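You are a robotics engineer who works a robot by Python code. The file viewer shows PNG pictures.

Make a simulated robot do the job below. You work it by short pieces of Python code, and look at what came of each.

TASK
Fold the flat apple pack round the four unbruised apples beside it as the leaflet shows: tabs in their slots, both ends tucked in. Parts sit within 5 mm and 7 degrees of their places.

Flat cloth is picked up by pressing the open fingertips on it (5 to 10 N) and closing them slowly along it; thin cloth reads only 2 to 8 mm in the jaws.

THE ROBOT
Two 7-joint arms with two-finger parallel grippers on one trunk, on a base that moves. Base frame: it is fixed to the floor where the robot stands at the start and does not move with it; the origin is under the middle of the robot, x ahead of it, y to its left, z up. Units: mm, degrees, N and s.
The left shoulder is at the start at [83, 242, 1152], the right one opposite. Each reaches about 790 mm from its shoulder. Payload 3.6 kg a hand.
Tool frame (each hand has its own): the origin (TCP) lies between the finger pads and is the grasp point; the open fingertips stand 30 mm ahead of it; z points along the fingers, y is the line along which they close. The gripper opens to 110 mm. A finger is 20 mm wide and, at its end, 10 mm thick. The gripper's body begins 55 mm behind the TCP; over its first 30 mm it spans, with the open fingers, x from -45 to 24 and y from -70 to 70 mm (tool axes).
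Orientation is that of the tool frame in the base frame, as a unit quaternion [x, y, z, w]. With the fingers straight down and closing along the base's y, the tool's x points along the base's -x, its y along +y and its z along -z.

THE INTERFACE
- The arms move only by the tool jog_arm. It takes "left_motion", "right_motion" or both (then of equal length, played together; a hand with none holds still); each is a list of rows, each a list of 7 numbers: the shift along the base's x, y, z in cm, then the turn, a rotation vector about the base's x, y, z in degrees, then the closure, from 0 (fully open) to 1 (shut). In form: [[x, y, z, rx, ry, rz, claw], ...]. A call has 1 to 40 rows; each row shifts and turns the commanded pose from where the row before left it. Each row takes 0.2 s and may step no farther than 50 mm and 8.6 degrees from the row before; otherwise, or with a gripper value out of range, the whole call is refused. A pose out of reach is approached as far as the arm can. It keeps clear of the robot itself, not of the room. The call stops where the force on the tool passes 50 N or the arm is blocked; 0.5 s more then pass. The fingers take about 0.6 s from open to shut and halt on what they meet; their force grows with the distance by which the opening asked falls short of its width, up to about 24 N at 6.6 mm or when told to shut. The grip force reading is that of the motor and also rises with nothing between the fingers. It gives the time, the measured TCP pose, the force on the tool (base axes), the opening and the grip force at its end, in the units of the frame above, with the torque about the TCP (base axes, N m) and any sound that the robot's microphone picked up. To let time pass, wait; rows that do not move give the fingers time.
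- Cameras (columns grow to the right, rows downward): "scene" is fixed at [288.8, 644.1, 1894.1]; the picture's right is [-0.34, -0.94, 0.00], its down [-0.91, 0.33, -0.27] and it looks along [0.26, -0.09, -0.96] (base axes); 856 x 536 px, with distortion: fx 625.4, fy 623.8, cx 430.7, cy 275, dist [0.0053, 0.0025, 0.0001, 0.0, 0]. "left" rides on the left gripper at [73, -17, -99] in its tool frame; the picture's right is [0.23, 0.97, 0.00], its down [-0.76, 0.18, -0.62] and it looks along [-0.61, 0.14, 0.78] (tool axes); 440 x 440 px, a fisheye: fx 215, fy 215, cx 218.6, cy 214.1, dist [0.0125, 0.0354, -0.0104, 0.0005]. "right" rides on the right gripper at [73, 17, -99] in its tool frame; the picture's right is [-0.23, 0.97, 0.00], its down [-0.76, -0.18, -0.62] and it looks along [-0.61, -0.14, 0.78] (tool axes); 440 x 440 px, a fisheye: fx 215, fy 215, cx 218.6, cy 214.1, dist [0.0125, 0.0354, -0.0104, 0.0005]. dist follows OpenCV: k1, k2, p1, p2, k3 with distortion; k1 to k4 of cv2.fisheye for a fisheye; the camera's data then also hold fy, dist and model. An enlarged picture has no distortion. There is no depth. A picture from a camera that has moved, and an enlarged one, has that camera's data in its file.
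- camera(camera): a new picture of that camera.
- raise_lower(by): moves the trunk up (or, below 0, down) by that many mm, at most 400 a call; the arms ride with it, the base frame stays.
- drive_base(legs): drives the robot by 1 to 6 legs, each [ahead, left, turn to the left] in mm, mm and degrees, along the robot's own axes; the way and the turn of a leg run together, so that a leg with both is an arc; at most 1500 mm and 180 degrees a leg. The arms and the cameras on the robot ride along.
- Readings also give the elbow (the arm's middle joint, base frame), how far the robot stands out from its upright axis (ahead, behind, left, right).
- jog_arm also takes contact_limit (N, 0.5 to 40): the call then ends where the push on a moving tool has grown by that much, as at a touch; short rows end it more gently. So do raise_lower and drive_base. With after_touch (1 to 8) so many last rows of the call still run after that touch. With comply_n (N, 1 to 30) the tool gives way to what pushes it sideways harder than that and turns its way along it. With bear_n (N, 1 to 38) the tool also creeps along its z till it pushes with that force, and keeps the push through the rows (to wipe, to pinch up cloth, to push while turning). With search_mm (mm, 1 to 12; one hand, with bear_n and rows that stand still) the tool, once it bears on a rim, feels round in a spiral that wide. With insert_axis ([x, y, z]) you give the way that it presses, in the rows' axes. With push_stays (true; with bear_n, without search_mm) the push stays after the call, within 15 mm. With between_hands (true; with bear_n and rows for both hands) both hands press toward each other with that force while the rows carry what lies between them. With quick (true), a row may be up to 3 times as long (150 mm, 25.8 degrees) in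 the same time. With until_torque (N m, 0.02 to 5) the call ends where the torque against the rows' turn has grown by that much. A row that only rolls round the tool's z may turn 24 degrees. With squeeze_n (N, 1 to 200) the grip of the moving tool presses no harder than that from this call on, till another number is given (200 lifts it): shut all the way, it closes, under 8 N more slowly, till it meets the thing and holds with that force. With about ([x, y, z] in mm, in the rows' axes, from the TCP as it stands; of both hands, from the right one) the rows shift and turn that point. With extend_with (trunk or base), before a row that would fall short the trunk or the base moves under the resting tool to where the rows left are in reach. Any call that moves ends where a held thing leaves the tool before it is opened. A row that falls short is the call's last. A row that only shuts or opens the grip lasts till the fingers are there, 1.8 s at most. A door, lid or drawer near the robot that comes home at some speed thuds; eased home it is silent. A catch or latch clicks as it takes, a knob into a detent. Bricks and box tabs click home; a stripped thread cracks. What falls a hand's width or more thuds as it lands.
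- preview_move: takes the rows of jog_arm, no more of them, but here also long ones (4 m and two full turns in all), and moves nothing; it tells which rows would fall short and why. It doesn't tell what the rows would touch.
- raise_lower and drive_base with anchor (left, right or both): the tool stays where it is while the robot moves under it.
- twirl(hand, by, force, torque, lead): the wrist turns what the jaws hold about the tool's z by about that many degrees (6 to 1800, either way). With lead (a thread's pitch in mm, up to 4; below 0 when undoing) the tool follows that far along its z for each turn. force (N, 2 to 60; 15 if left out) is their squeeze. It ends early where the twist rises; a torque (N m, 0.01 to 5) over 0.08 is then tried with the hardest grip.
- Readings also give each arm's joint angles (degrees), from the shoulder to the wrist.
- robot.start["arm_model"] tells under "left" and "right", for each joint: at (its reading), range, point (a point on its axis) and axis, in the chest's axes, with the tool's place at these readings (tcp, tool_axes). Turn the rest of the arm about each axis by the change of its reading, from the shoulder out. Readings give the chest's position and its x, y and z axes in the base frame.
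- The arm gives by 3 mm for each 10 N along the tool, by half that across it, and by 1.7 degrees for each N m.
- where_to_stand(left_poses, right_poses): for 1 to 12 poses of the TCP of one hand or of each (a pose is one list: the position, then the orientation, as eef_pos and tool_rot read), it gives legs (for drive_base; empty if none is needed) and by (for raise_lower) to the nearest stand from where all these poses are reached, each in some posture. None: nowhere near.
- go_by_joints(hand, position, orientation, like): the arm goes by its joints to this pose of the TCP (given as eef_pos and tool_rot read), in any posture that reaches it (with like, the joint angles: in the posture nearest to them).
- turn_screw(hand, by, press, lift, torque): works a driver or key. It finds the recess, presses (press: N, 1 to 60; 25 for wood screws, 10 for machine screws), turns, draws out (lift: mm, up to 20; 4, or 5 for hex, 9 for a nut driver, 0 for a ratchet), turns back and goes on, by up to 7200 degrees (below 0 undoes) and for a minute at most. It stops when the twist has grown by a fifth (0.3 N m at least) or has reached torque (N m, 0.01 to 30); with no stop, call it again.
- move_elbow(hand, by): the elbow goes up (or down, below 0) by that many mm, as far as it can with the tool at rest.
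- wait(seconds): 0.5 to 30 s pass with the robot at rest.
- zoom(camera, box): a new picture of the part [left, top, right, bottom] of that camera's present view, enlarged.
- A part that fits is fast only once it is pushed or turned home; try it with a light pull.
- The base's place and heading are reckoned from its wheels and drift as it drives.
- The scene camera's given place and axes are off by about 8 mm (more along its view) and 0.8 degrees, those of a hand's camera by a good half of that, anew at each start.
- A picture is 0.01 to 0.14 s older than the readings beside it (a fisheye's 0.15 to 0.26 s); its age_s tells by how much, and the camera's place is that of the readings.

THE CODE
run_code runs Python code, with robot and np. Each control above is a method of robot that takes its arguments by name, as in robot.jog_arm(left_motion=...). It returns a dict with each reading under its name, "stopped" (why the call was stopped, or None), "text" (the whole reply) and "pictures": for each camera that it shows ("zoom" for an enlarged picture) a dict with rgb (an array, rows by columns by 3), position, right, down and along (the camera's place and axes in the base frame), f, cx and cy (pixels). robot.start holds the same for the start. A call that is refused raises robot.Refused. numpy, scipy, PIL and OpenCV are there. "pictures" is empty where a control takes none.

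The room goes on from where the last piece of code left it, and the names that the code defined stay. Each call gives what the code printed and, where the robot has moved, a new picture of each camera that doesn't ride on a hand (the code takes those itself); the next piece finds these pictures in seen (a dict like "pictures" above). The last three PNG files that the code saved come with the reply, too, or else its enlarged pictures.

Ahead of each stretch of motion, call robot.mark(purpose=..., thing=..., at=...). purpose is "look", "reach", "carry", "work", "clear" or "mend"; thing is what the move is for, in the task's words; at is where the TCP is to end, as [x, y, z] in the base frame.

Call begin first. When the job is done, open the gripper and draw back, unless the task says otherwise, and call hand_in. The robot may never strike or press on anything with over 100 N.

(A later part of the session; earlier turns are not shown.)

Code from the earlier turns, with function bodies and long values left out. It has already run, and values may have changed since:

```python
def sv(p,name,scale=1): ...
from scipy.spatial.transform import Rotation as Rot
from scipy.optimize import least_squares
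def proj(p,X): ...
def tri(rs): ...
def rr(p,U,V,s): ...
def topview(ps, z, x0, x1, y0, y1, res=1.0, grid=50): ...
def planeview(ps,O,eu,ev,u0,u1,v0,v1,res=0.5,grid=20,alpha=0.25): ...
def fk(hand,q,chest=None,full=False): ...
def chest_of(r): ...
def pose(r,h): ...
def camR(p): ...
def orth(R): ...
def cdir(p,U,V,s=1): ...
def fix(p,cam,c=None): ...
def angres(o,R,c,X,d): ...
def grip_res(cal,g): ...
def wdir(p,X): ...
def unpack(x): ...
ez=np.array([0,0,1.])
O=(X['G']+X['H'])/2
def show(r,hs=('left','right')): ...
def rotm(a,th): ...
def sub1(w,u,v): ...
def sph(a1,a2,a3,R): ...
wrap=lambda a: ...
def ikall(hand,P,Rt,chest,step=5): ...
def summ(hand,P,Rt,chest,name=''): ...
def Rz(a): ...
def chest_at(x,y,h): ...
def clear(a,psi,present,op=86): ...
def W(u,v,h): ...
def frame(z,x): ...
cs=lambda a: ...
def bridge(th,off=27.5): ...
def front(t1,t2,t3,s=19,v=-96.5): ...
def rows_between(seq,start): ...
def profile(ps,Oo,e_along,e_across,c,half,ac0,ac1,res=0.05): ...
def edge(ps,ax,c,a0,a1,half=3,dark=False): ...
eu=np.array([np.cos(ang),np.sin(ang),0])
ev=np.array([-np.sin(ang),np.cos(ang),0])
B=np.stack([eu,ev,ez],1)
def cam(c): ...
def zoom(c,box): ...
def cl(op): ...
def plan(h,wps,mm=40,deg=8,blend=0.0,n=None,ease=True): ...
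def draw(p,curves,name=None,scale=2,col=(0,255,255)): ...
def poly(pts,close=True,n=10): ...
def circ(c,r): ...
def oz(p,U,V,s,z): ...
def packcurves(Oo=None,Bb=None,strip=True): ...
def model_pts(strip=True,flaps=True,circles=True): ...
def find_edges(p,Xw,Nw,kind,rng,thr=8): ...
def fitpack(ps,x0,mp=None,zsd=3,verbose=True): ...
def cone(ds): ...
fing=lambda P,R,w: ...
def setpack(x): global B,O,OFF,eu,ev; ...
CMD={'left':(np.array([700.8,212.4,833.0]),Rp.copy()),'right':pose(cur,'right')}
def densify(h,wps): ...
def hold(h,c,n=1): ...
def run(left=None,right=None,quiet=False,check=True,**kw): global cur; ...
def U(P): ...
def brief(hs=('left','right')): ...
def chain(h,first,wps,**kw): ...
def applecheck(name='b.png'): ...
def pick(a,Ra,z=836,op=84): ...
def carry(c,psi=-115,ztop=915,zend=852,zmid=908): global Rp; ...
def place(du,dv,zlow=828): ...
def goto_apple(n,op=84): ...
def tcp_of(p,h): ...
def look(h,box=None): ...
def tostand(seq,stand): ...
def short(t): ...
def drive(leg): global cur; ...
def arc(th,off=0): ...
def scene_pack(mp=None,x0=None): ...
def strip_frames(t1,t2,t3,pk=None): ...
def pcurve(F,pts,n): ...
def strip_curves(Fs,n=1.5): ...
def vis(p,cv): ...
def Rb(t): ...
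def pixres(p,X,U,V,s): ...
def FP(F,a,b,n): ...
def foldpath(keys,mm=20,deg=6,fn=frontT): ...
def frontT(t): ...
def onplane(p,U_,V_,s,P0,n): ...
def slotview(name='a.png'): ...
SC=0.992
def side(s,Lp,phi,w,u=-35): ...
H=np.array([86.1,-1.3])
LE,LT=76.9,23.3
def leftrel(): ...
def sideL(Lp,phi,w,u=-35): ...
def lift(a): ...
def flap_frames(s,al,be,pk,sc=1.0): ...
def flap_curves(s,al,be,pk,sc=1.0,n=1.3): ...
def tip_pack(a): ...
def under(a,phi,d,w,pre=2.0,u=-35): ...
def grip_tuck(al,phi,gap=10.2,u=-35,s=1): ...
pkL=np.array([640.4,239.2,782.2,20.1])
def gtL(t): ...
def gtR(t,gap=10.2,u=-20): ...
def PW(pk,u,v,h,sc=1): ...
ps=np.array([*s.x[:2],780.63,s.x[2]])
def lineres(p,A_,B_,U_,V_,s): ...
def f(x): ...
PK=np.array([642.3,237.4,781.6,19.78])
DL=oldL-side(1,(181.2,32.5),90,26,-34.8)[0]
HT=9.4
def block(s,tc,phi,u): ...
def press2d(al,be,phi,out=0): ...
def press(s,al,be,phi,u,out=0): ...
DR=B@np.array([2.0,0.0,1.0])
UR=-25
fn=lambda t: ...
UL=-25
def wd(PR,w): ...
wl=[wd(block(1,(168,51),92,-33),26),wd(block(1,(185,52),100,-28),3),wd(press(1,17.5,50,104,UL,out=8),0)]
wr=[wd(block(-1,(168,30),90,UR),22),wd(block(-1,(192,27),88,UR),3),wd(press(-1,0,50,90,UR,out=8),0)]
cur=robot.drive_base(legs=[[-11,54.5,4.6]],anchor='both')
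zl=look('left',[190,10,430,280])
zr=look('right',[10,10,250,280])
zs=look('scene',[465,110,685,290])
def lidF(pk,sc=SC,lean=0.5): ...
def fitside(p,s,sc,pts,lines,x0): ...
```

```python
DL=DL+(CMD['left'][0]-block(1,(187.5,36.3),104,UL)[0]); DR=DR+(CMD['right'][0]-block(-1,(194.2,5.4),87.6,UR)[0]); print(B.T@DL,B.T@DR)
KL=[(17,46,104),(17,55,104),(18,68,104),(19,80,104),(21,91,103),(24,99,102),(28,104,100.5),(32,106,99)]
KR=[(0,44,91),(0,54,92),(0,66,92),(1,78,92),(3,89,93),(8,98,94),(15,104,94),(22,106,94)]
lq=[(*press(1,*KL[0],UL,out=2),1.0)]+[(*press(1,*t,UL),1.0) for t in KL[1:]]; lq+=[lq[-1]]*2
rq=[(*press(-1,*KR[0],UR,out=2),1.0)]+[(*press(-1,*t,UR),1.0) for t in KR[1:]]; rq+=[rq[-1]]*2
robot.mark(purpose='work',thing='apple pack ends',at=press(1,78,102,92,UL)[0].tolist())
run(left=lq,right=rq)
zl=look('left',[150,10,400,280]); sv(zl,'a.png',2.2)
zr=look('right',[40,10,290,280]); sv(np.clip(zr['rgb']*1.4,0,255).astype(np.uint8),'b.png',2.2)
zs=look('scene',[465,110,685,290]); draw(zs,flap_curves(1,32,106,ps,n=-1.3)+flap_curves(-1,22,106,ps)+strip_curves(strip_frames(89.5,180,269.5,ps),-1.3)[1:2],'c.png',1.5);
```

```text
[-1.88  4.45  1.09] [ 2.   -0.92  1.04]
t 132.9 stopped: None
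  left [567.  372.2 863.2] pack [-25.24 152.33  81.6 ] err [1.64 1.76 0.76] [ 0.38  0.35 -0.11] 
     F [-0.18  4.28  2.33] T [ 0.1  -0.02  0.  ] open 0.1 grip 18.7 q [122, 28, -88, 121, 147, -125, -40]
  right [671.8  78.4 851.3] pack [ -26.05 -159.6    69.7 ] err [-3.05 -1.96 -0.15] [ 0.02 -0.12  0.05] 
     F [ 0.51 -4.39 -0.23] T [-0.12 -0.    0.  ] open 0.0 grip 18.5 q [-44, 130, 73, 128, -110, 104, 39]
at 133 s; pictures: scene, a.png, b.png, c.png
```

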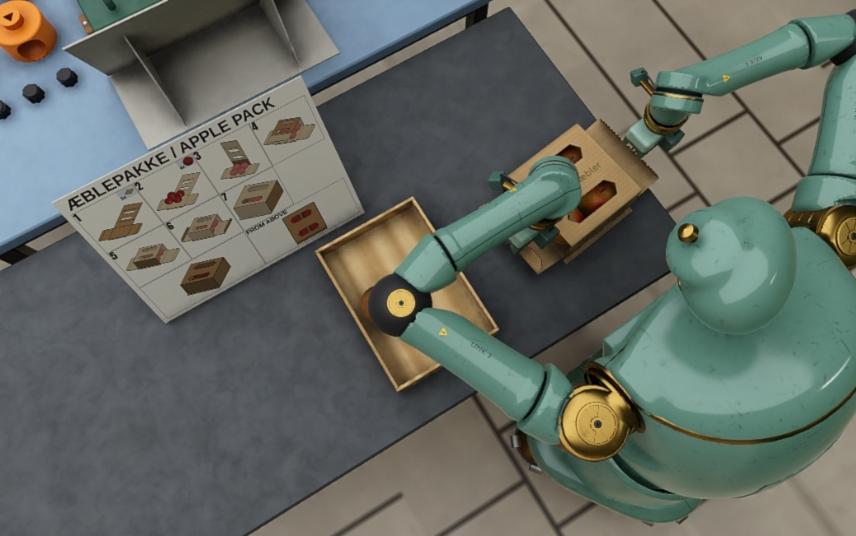

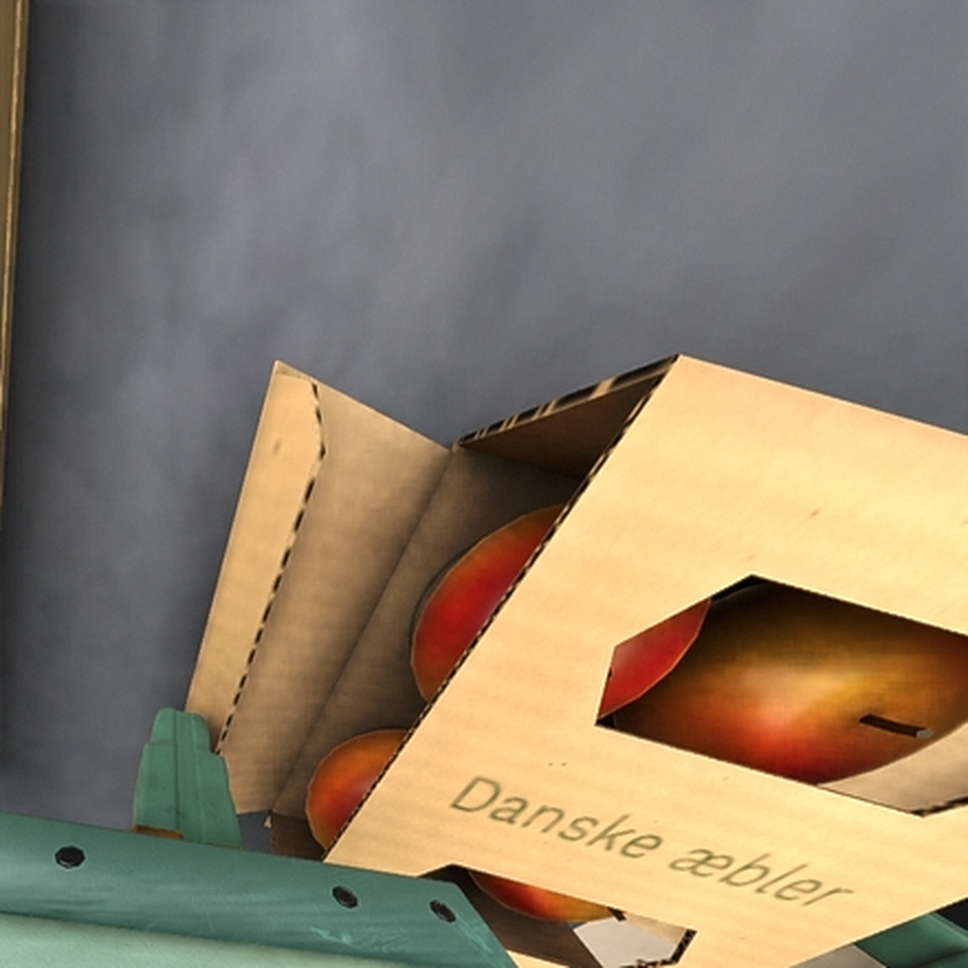

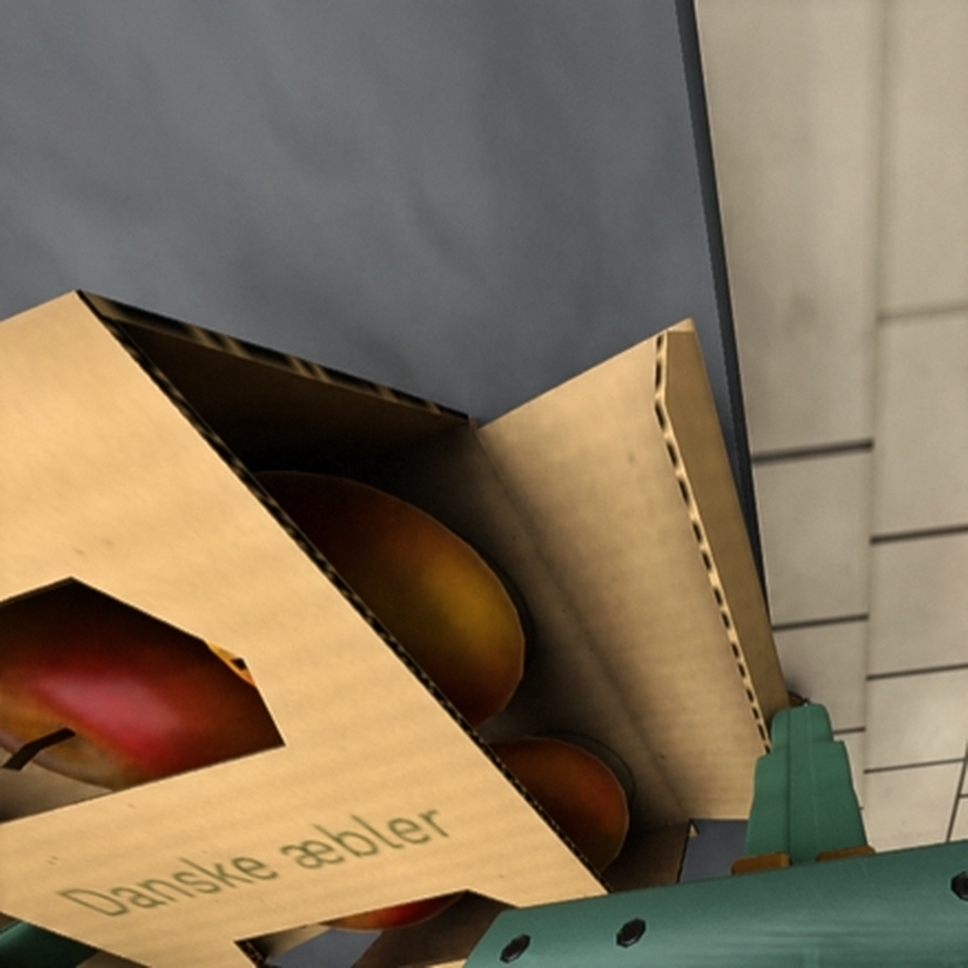

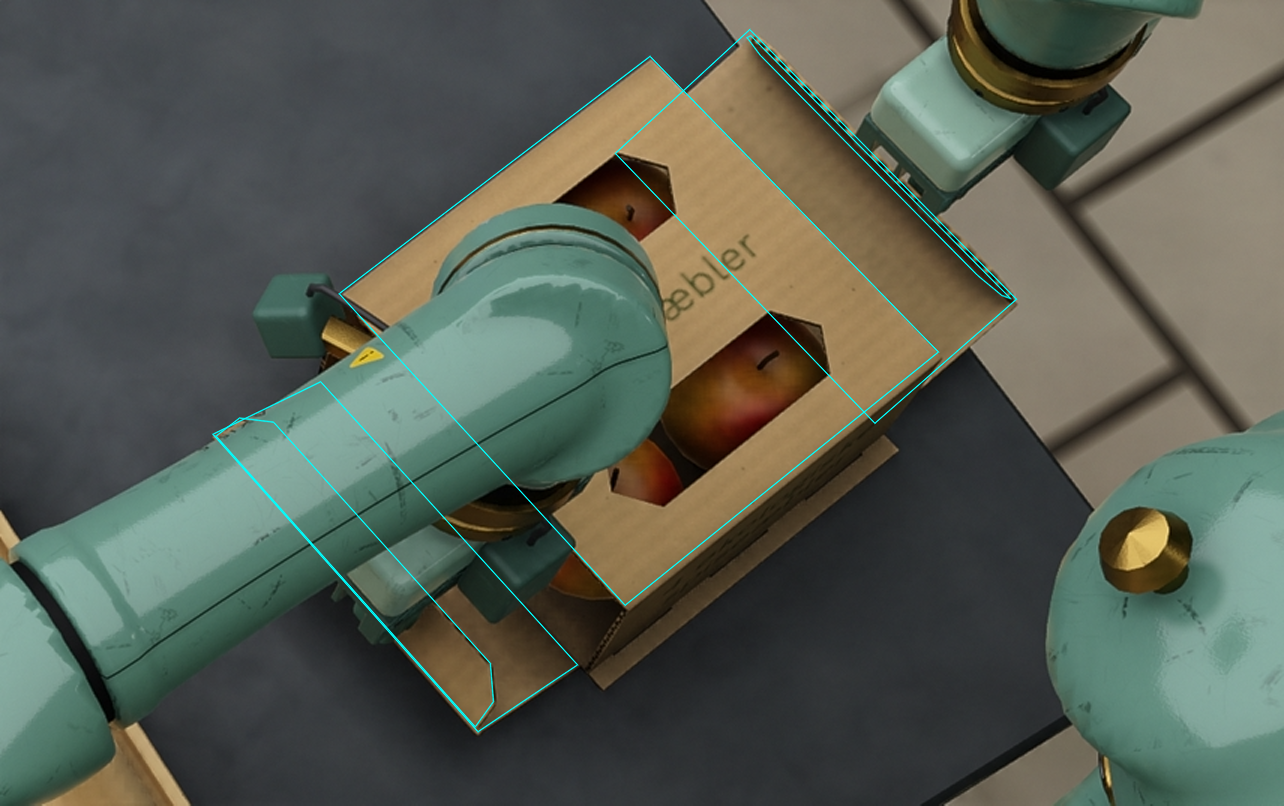

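```python
def fitL(zl,rb,rf,cb,t1,t2,te,lb,le,w,s,x0,sc=2.2):
    pts=[('E',(0,83.3,1.3),rb),('E',(0,-83.3,1.3),rf),('E',(77.5,83.3,-1.3),cb),('T',(13.3,79,-1.3),t1),('T',(23.4,67,-1.3),t2),('L',(0,s*86.3,-1.3),lb),('L',(58.4,s*45.6,-1.3),w[0]),('L',(40.6,s*57.4,-1.3),w[1]),('L',(22.8,s*45.6,-1.3),w[2])]
    return fitside(zl,s,sc,[p for p in pts if p[2] is not None],[('T',(23.4,-67,-1.3),(23.4,67,-1.3),te),('L',(0,s*86.3,-1.3),(170,s*86.3,-1.3),le)],np.array([*x0,*PK[:3],20.1]))
def contact(x,tc,s,phi):
    al,be=x[:2]; th=al+be; cr_=H+LE*cs(al); c=np.array([s*tc[1],tc[2]])+9.4*cs(phi+90)-cr_
    print('  box corner of finger: along tuck',(c@cs(th)).round(1),'off its outer face',(c@cs(th-90)-1.3).round(1),' tip top radius',np.linalg.norm(cr_+LT*cs(th)+1.3*cs(th-90)-H).round(1))
xl,tcl=fitL(zl,(451,449),(272,812),(277,361),(310,380),(319,452),(215,750),(679,355),(326,860),((596,724),(614,648),(751,574)),1,(32,106)); contact(xl,tcl,1,99)
xr,tcr=fitL(zr,(478,428),(691,819),(691,319),(667,334),(665,405),(768,735),(77,291),(600,895),((286,745),(246,659),(73,577)),-1,(22,106)); contact(xr,tcr,-1,94)
print(press2d(32,106,99),press2d(22,106,94))
```

```text
al,be [34.41 96.72] pk [637.11 241.28 782.88  20.16] rms 0.9 tip centre [-21.48 151.45  49.4 ] phi 99.4
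  box corner of finger: along tuck 9.2 off its outer face -3.1  tip top radius 79.0
al,be [21.55 91.95] pk [639.76 236.1  783.06  19.69] rms 1.29 tip centre [ -22.09 -161.85   37.11] phi 93.9
  box corner of finger: along tuck 10.8 off its outer face -2.2  tip top radius 80.8
[150.81  50.12] [158.82  38.88]
at 133 s; pictures: none, as the robot has not moved
```

```python
RC=6.0
STATE={1:dict(a=11.1,d=31.7),-1:dict(a=14.4,d=19.6)}
def press2(s,al,be,phi):
    th=al+be; a=STATE[s]['a']-RC*np.radians(th-phi-STATE[s]['d'])
    Cc=H+LE*cs(al)+a*cs(th)+(1.3+RC)*cs(th-90); tc=Cc-(HT-RC)*cs(phi+90)-RC*cs(phi)
    N=58/a; F=N*cs(th-90)-(60*al/80-N*(a+77*np.cos(np.radians(be))))/75*cs(th)
    return tc-0.3*(F@cs(phi))*cs(phi)-0.15*(F@cs(phi+90))*cs(phi+90)
UU={1:UL,-1:UR}; HN={1:'left',-1:'right'}; OFFS={}
def anchor(s,t): OFFS[s]=CMD[HN[s]][0]-block(s,press2(s,*t),t[2],UU[s])[0]
def pr(s,t):
    P,R=block(s,press2(s,*t),t[2],UU[s]); return P+OFFS[s],R,1.0
anchor(1,(33.5,98,99)); anchor(-1,(21.5,93,94))
KL=[(35,100,99),(39,103,99),(44,104,98.5),(50,104,98),(55,104,97.5),(60,104,97),(63,104,97),(64,104,97)]
KR=[(23,97,94),(28,101,94.5),(35,104,95),(43,104,95.5),(51,104,96),(58,104,96.5),(62.5,104,97),(64,104,97)]
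lq=[pr(1,t) for t in KL]; rq=[pr(-1,t) for t in KR]
print(robot.preview_move(left_motion=rows_between(lq+[pr(1,(80,102,97))],CMD['left']),right_motion=rows_between(rq+[pr(-1,(80,102,97))],CMD['right']))['text'])
run(left=lq+[lq[-1]]*2,right=rq+[rq[-1]]*2)
zl=look('left',[130,10,380,280]); sv(zl,'a.png',2.2)
zr=look('right',[60,10,310,280]); sv(np.clip(zr['rgb']*1.4,0,255).astype(np.uint8),'b.png',2.2)
zs=look('scene',[485,110,675,280]); draw(zs,flap_curves(1,64,104,ps,n=-1.3)+flap_curves(-1,64,104,ps,n=-1.3)[1:],'c.png',1.5);
```

```text
every row is in reach
t 135.0 stopped: None
  left [577.2 340.5 884.7] pack [-26.37 119.05 103.1 ] err [0.51 1.38 1.45] [ 0.33  0.   -0.04] 
     F [2.79 2.71 3.33] T [ 0.09 -0.07  0.  ] open 0.1 grip 19.1 q [124, 23, -86, 117, 148, -124, -39]
  right [656.3 124.7 883.6] pack [ -24.96 -110.79  102.  ] err [-1.96 -0.06 -0.63] [-0.22 -0.    0.3 ] 
     F [-0.42 -2.71  2.85] T [-0.08  0.03  0.01] open 0.0 grip 18.1 q [-41, 142, 77, 124, -106, 109, 43]
at 135 s; pictures: scene, a.png, b.png, c.png
```

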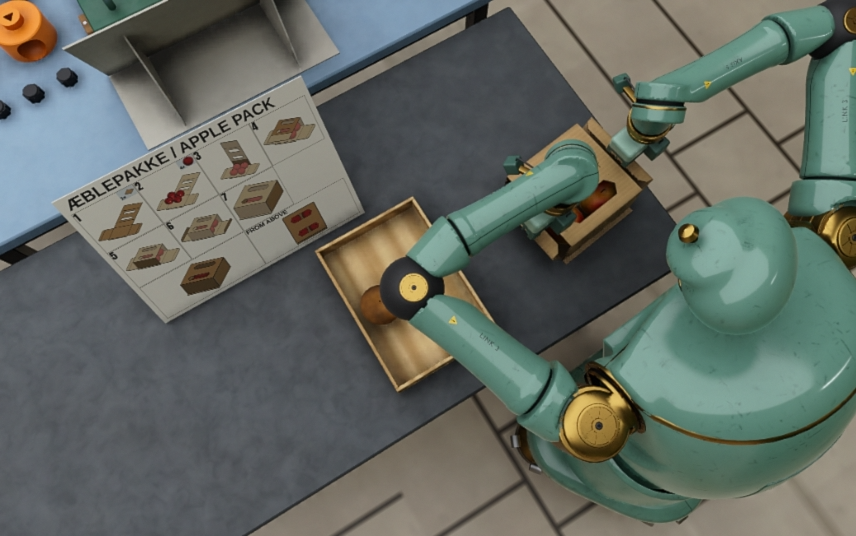

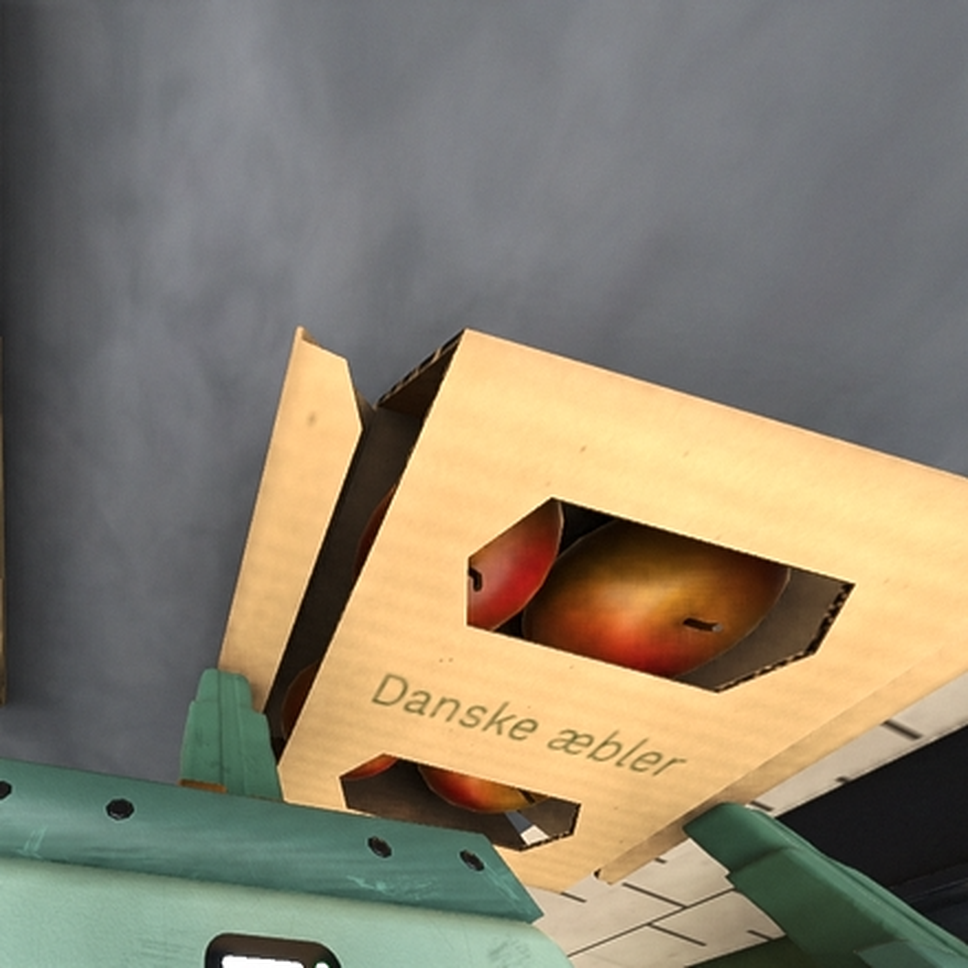

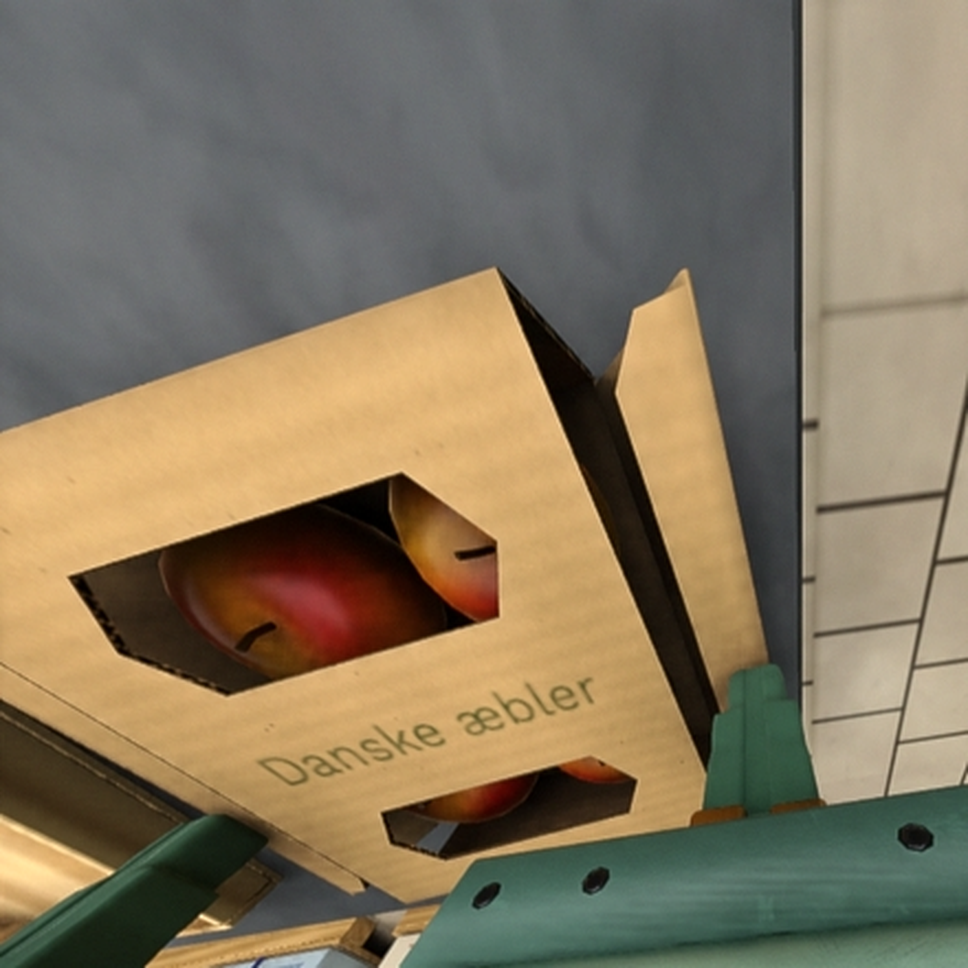

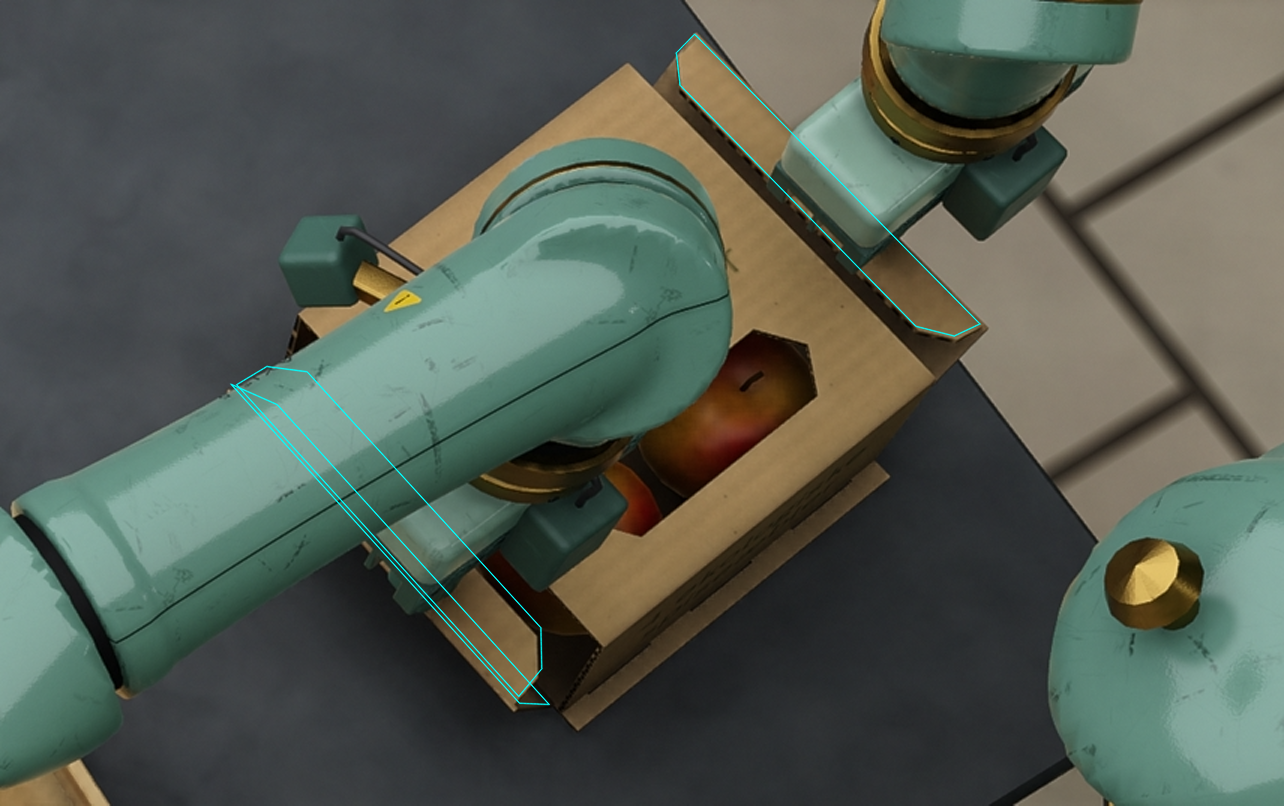

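```python
def boxfor(p,h,pts,m=12):
    q=look(h); uv=proj(q,pts); return [uv[:,0].min()-m,uv[:,1].min()-m,uv[:,0].max()+m,uv[:,1].max()+m]
zl2=look('left',boxfor(None,'left',[W(-85,-86,80),W(10,-120,70)],8)); sv(zl2,'a.png',2)
zr2=look('right',boxfor(None,'right',[W(-85,86,80),W(10,120,70)],8)); sv(np.clip(zr2['rgb']*1.3,0,255).astype(np.uint8),'b.png',2)
```

```text
Traceback (most recent call last):
  File "code79", line 3, in <module>
    zl2=look('left',boxfor(None,'left',[W(-85,-86,80),W(10,-120,70)],8)); sv(zl2,'a.png',2)
  File "code39", line 6, in look
    p=cam(h) if box is None else zoom(h,box); q=fix(p,h)
                                 ~~~~^^^^^^^
  File "code24", line 4, in zoom
    def zoom(c,box): return robot.zoom(camera=c,box=[int(round(b)) for b in box])['pictures']['zoom']
                            ~~~~~~~~~~^^^^^^^^^^^^^^^^^^^^^^^^^^^^^^^^^^^^^^^^^^^
Refused: 463 is not a number from 0 to 440
at 135 s; pictures: none, as the robot has not moved
```

```python
def boxfor(h,pts,m=12):
    uv=proj(look(h),pts); return np.clip([uv[:,0].min()-m,uv[:,1].min()-m,uv[:,0].max()+m,uv[:,1].max()+m],0,440).tolist()
zl2=look('left',boxfor('left',[W(-85,-86,80),W(-15,-100,76)],8)); sv(zl2,'a.png',2)
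zr2=look('right',boxfor('right',[W(-85,86,80),W(-15,100,76)],8)); sv(np.clip(zr2['rgb']*1.3,0,255).astype(np.uint8),'b.png',2)
```

```text
at 135 s; pictures: a.png, b.png
```

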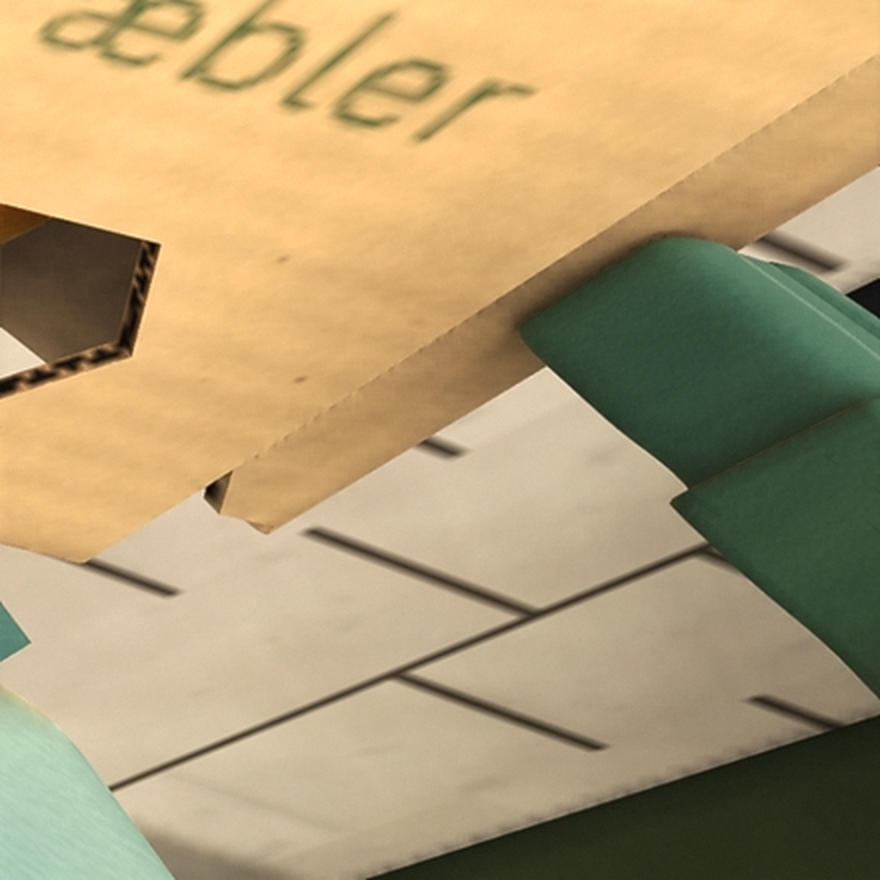

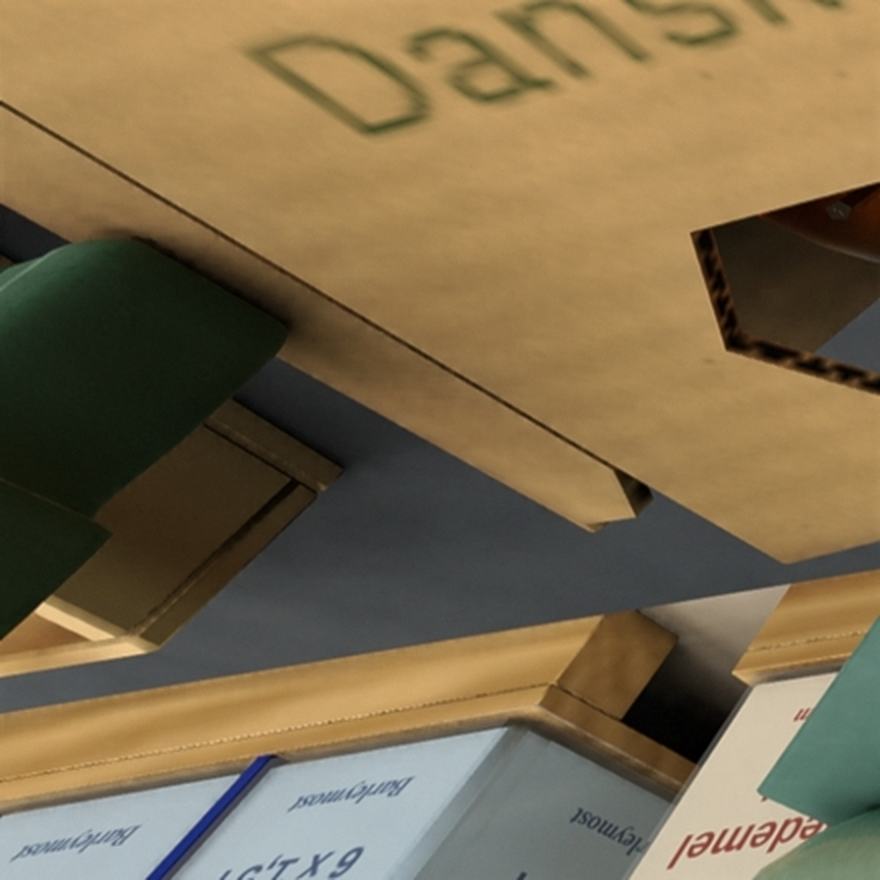

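```python
def lidpt(a,b): return SC*np.array([87-a,b,79.8])
def regcam(obs):
    # returns function mapping world rays to pack frame
    def tf(x):
        Q=Rot.from_rotvec(np.radians(x[3:])).as_matrix()@B; return Q,O+x[:3]
    def f(x):
        Q,o_=tf(x); r=[]
        for p,sc,ab,uv in obs:
            o,d=rr(p,*uv,sc); e=o_+Q@lidpt(*ab)-o; r+=list((e/np.linalg.norm(e)-d)*400)
        return np.array(r+list(x[3:]/0.5))
    s=least_squares(f,np.zeros(6)); print('reg',s.x,np.sqrt(np.mean(s.fun**2)).round(2)); return tf(s.x)
QL,oL=regcam([(zl,2.2,ab,uv) for ab,uv in (((0,86.3),(466,329)),((58.4,45.6),(468,624)),((40.6,57.4),(470,558)),((22.8,45.6),(552,497)),((22.8,-45.6),(856,584)),((40.6,-57.4),(817,652)),((58.4,-45.6),(718,692)),((132.1,57.4),(340,778)),((114.3,45.6),(385,753)))]+[(zl2,2,(114.3,-45.6),(161,243)),(zl2,2,(132.1,-57.4),(133,355)),(zl2,2,(172.7,-86.3),(88,563))])
QR,oR=regcam([(zr,2.2,ab,uv) for ab,uv in (((0,-86.3),(495,267)),((58.4,-45.6),(498,617)),((40.6,-57.4),(497,542)),((22.8,-45.6),(402,473)),((22.8,45.6),(68,577)),((40.6,57.4),(119,654)),((58.4,45.6),(229,695)),((132.1,-57.4),(638,781)),((114.3,-45.6),(589,755)))]+[(zr2,2,(114.3,45.6),(691,233)),(zr2,2,(132.1,57.4),(727,349)),(zr2,2,(172.7,86.3),(783,563))])
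def prays(Q,o_,p,uv,sc):
    o,d=rr(p,*uv,sc); return Q.T@(o-o_),Q.T@d
def isect(a,b):
    t=np.linalg.solve(np.stack([a[1][1:],-b[1][1:]],1),b[0][1:]-a[0][1:]); return a[0][1:]+t[0]*a[1][1:]
for nm,a,b in (('L tip',prays(QL,oL,zl,(266,708),2.2),prays(QR,oR,zr2,(612,468),2)),('L crease',prays(QL,oL,zl,(219,665),2.2),prays(QR,oR,zr2,(500,481),2)),
               ('R tip',prays(QR,oR,zr,(722,708),2.2),prays(QL,oL,zl2,(233,471),2)),('R crease',prays(QR,oR,zr,(768,655),2.2),prays(QL,oL,zl2,(400,454),2))):
    q=isect(a,b); d=np.array([abs(q[0]),q[1]])-H; print(nm,q,'radius',np.linalg.norm(d).round(1),'angle',np.degrees(np.arctan2(d[1],d[0])).round(1))
for Q,o_,p in ((QL,oL,zl),(QR,oR,zr)):
    P,R=p['tcp']; print('tip centre',Q.T@(P+30*R[:,2]-o_))
print(press2(1,64,104,97),press2(1,80,102,97),press2(-1,64,104,97),press2(-1,80,102,97))
```

```text
reg [-5.58  1.86  1.79  0.21  0.33  0.15] 0.42
reg [-3.33 -1.74  0.81 -0.18  0.05  0.39] 0.49
L tip [98.66 72.08] radius 74.4 angle 80.3
L crease [122.76  66.6 ] radius 77.2 angle 61.6
R tip [-100.08   70.27] radius 72.9 angle 78.9
R crease [-123.17   66.12] radius 76.9 angle 61.2
tip centre [-22.2 119.   71. ]
tip centre [ -22.74 -116.44   70.32]
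[118.19  68.64] [97.69 72.88] [116.3   69.56] [95.69 73.65]
at 135 s; pictures: none, as the robot has not moved
```

```python
def arcrows(s,c0,v1,dh,n=6):
    P,R=CMD[HN[s]]; d=np.array(c0)-H; r=np.linalg.norm(d); out=[]
    hend=np.sqrt(r*r-(v1-H[0])**2)-d[1]
    for k in (0.1,0.3,0.53,0.75,0.92,1,1,1):
        v=c0[0]+k*(v1-c0[0]); h=np.sqrt(r*r-(v-H[0])**2)-d[1]+k*(dh-hend)
        out.append((P+s*(v-c0[0])*ev+h*ez,R,1.0))
    return out
run(left=arcrows(1,(119.0,71.0),97.3,5.2),right=arcrows(-1,(116.4,70.3),97.0,5.0))
zl=look('left',[130,10,380,280]); sv(zl,'a.png',2)
zr=look('right',[60,10,310,280]); sv(np.clip(zr['rgb']*1.4,0,255).astype(np.uint8),'b.png',2)
```

```text
t 136.8 stopped: None
  left [585.  321.2 890.4] pack [-25.56  98.25 108.8 ] err [1.32 2.28 1.95] [ 0.17  0.39 -0.13] 
     F [-1.46  1.34  2.61] T [0.01 0.04 0.01] open 0.1 grip 18.7 q [125, 19, -86, 114, 149, -124, -39]
  right [649.4 142.5 888.8] pack [-25.43 -91.7  107.2 ] err [-2.43 -0.37 -0.43] [-0.15 -0.25  0.31] 
     F [ 1.69 -1.51  2.7 ] T [-0.04 -0.01  0.  ] open 0.0 grip 19.0 q [-42, 145, 80, 122, -106, 110, 45]
at 137 s; pictures: scene, a.png, b.png
```

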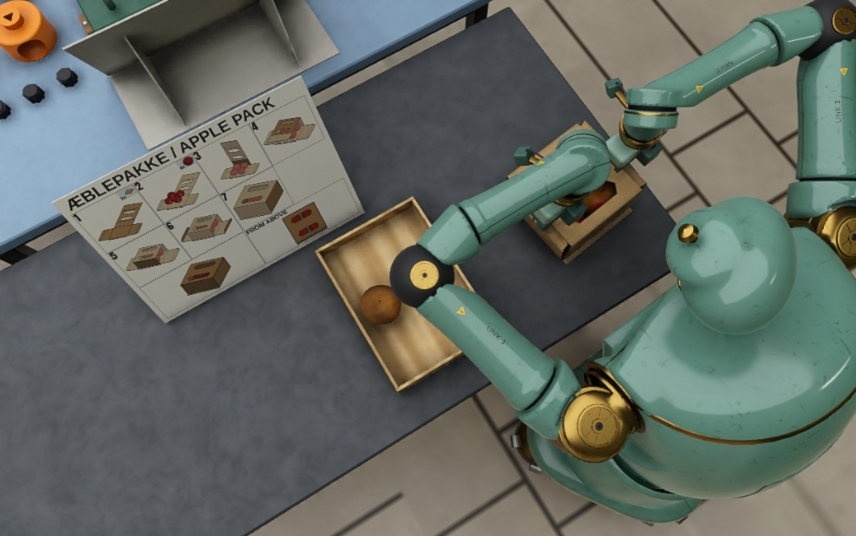

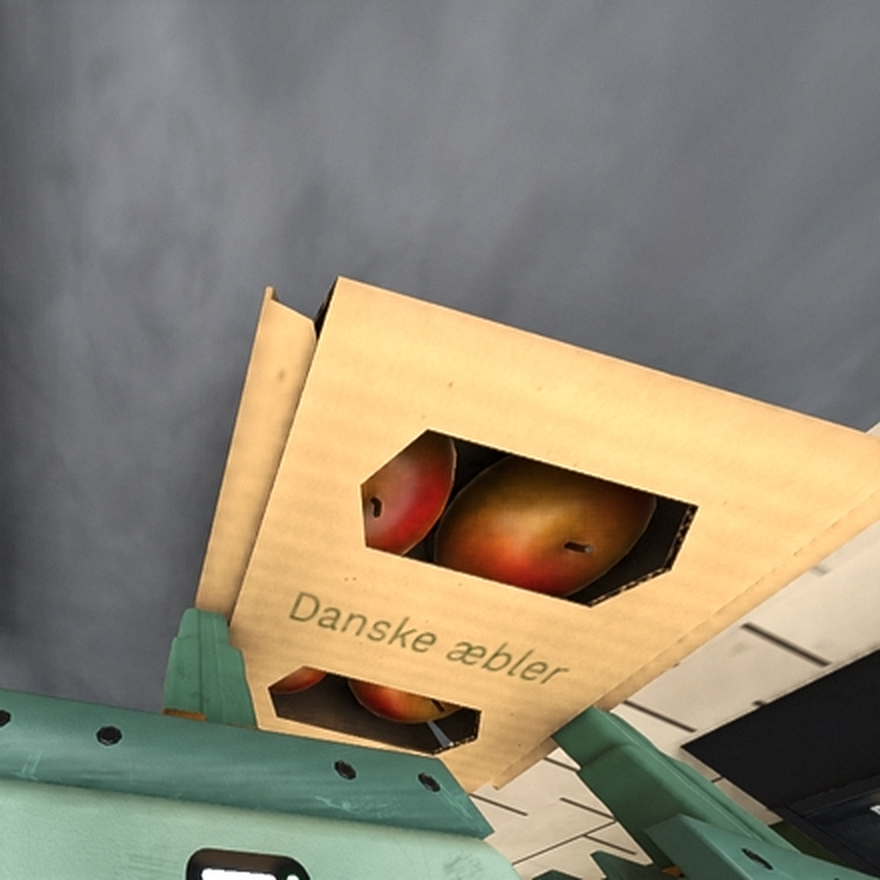

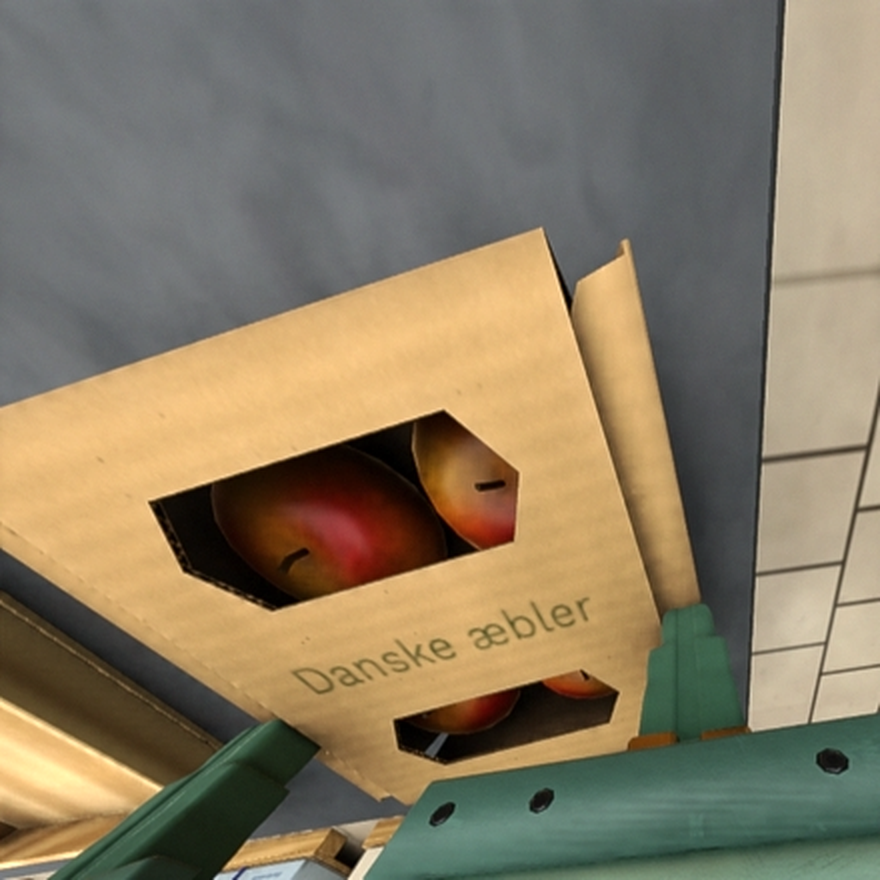

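```python
DL=DL+(CMD['left'][0]-block(1,(97.1,75.4),97,UL)[0]); DR=DR+(CMD['right'][0]-block(-1,(96.8,74.5),97,UR)[0]); print(B.T@DL,B.T@DR)
tr=[((97.3,81),97,-25),((104,85),94,-23),((115,82),90,-20),((120,72),87,-17),((119,62),85,-15)]
robot.mark(purpose='reach',thing='apple pack ends',at=block(1,*tr[-1])[0].tolist())
run(left=[(*block(1,*t),1.0) for t in tr],right=[(*block(-1,*t),1.0) for t in tr])
zl=look('left',[130,10,380,280]); sv(zl,'a.png',1.6)
zr=look('right',[60,10,310,280]); sv(np.clip(zr['rgb']*1.4,0,255).astype(np.uint8),'b.png',1.6)
```

```text
[-1.88  2.53  1.68] [2.   1.81 3.36]
t 138.5 stopped: None
  left [584.6 350.2 874.6] pack [-16.12 125.67  93.  ] err [ 0.76  1.53 -0.56] [ 0.37  0.1  -0.2 ] 
     F [-0.99  0.78 -0.8 ] T [-0.    0.02 -0.02] open 0.1 grip 18.6 q [114, 31, -76, 121, 140, -119, -45]
  right [668.7 119.  875.5] pack [ -15.23 -120.35   93.9 ] err [-2.23 -0.55 -1.34] [ 0.07 -0.3   0.04] 
     F [-0.66  0.24 -0.3 ] T [ 0.02 -0.01  0.01] open 0.0 grip 18.0 q [-47, 132, 81, 124, -104, 100, 41]
at 139 s; pictures: scene, a.png, b.png
```

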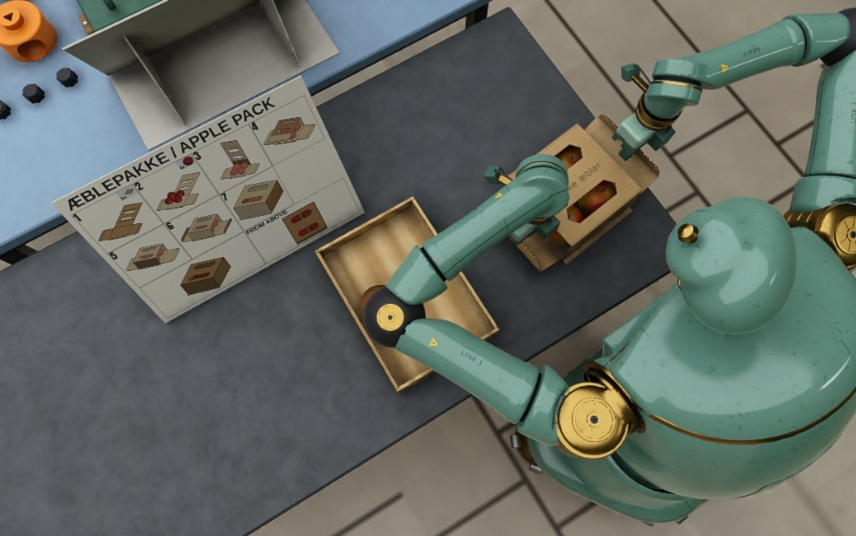

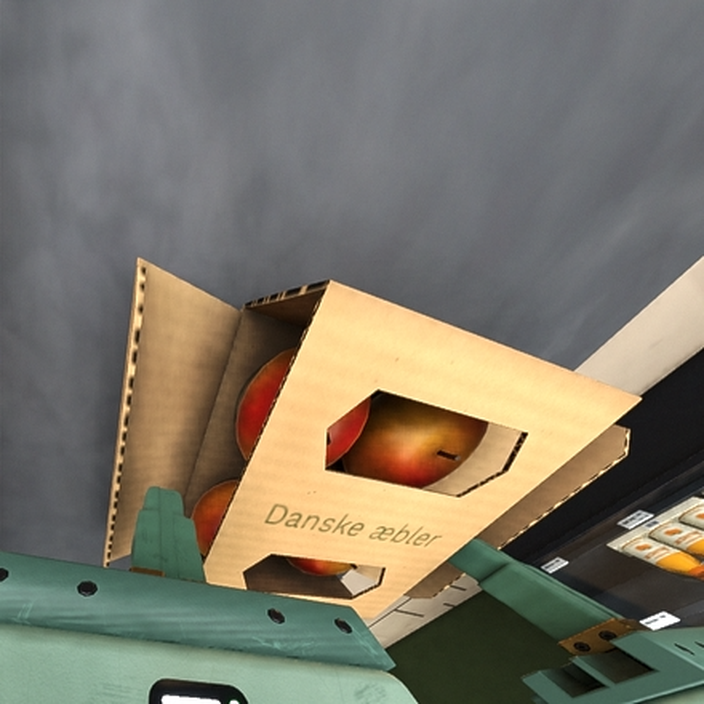

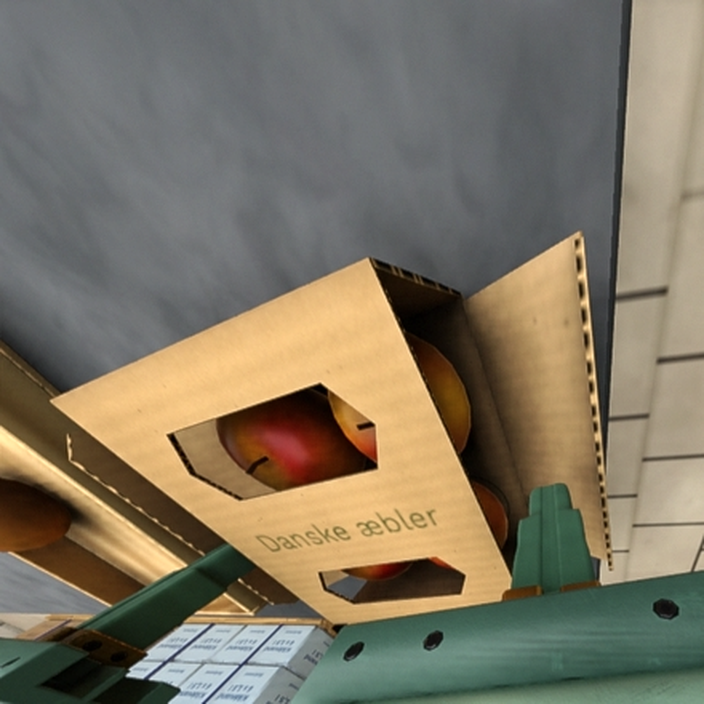

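```python
WS=24; PS0_=18
def Q2d(al,be,phi,out=0):
    th=al+be; d=th-phi; cr_=H+LE*cs(al); t=cs(th); no=cs(th-90)
    if d<PS0_: Cc=cr_+LT*t+1.3*no+RC*cs(phi+PS0_-90)
    elif d<=90: Cc=cr_+(LT-RC*np.radians(d-PS0_))*t+(1.3+RC)*no
    else: return cr_+(LT-RC*np.radians(90-PS0_)-(HT-RC))*t+1.3*no
    return Cc-(HT-RC)*cs(phi+90)-RC*cs(phi)+[out,0]
def strad(s,Q,phi,u=-15,w=WS): return (*block(s,np.array(Q)+w/2*cs(phi-90),phi,u),cl(w))
print(Q2d(35,55,95),Q2d(64,106,45),Q2d(76,104,45))
fut=[(Q2d(*t),t[2]) for t in ((35,55,95),(39,74,95),(45,97,78),(52,105,62),(64,106,45),(76,104,45))]+[((88,82.5),45),((69,82.5),45)]
wps=[((112,80),88),((160,81),94),(Q2d(35,55,95,8),95)]
print(robot.preview_move(left_motion=rows_between([strad(1,*x) for x in wps+fut],CMD['left']),right_motion=rows_between([strad(-1,*x) for x in wps+fut],CMD['right']))['text'])
robot.mark(purpose='mend',thing='apple pack ends',at=strad(1,*wps[-1])[0].tolist())
mk=lambda s:[(*block(s,(121,80),88,-15),cl(4))]+[strad(s,*x) for x in wps[1:]]
run(left=plan('left',mk(1),n=7,blend=0.12,deg=30),right=plan('right',mk(-1),n=7,blend=0.12,deg=30))
zl=look('left',[150,10,400,280]); sv(zl,'a.png',2.2)
zr=look('right',[40,10,290,280]); sv(np.clip(zr['rgb']*1.4,0,255).astype(np.uint8),'b.png',2.2)
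zs=look('scene',[465,110,685,290]); draw(zs,flap_curves(1,35,55,ps)+flap_curves(-1,35,55,ps)+strip_curves(strip_frames(89.5,180,269.5,ps),-1.3)[1:2],'c.png',1.5);
```

```text
[159.83  62.77] [107.86  71.24] [92.34 74.62]
every row is in reach
t 140.4 stopped: None
  left [566.3 401.8 875.3] pack [-15.88 180.42  93.7 ] err [ 1.    0.73 -1.68] [ 0.17  0.27 -0.16] 
     F [-0.12  0.26 -0.7 ] T [-0.02 -0.02  0.  ] open 22.9 grip 0.0 q [121, 36, -83, 123, 148, -126, -44]
  right [688.2  66.1 877.1] pack [ -14.78 -176.73   95.5 ] err [-1.78 -1.38 -1.56] [-0.01 -0.05  0.05] 
     F [ 0.67  0.4  -1.  ] T [ 0.01 -0.03 -0.01] open 23.7 grip 0.0 q [-40, 129, 74, 125, -110, 110, 32]
at 140 s; pictures: scene, a.png, b.png, c.png
```

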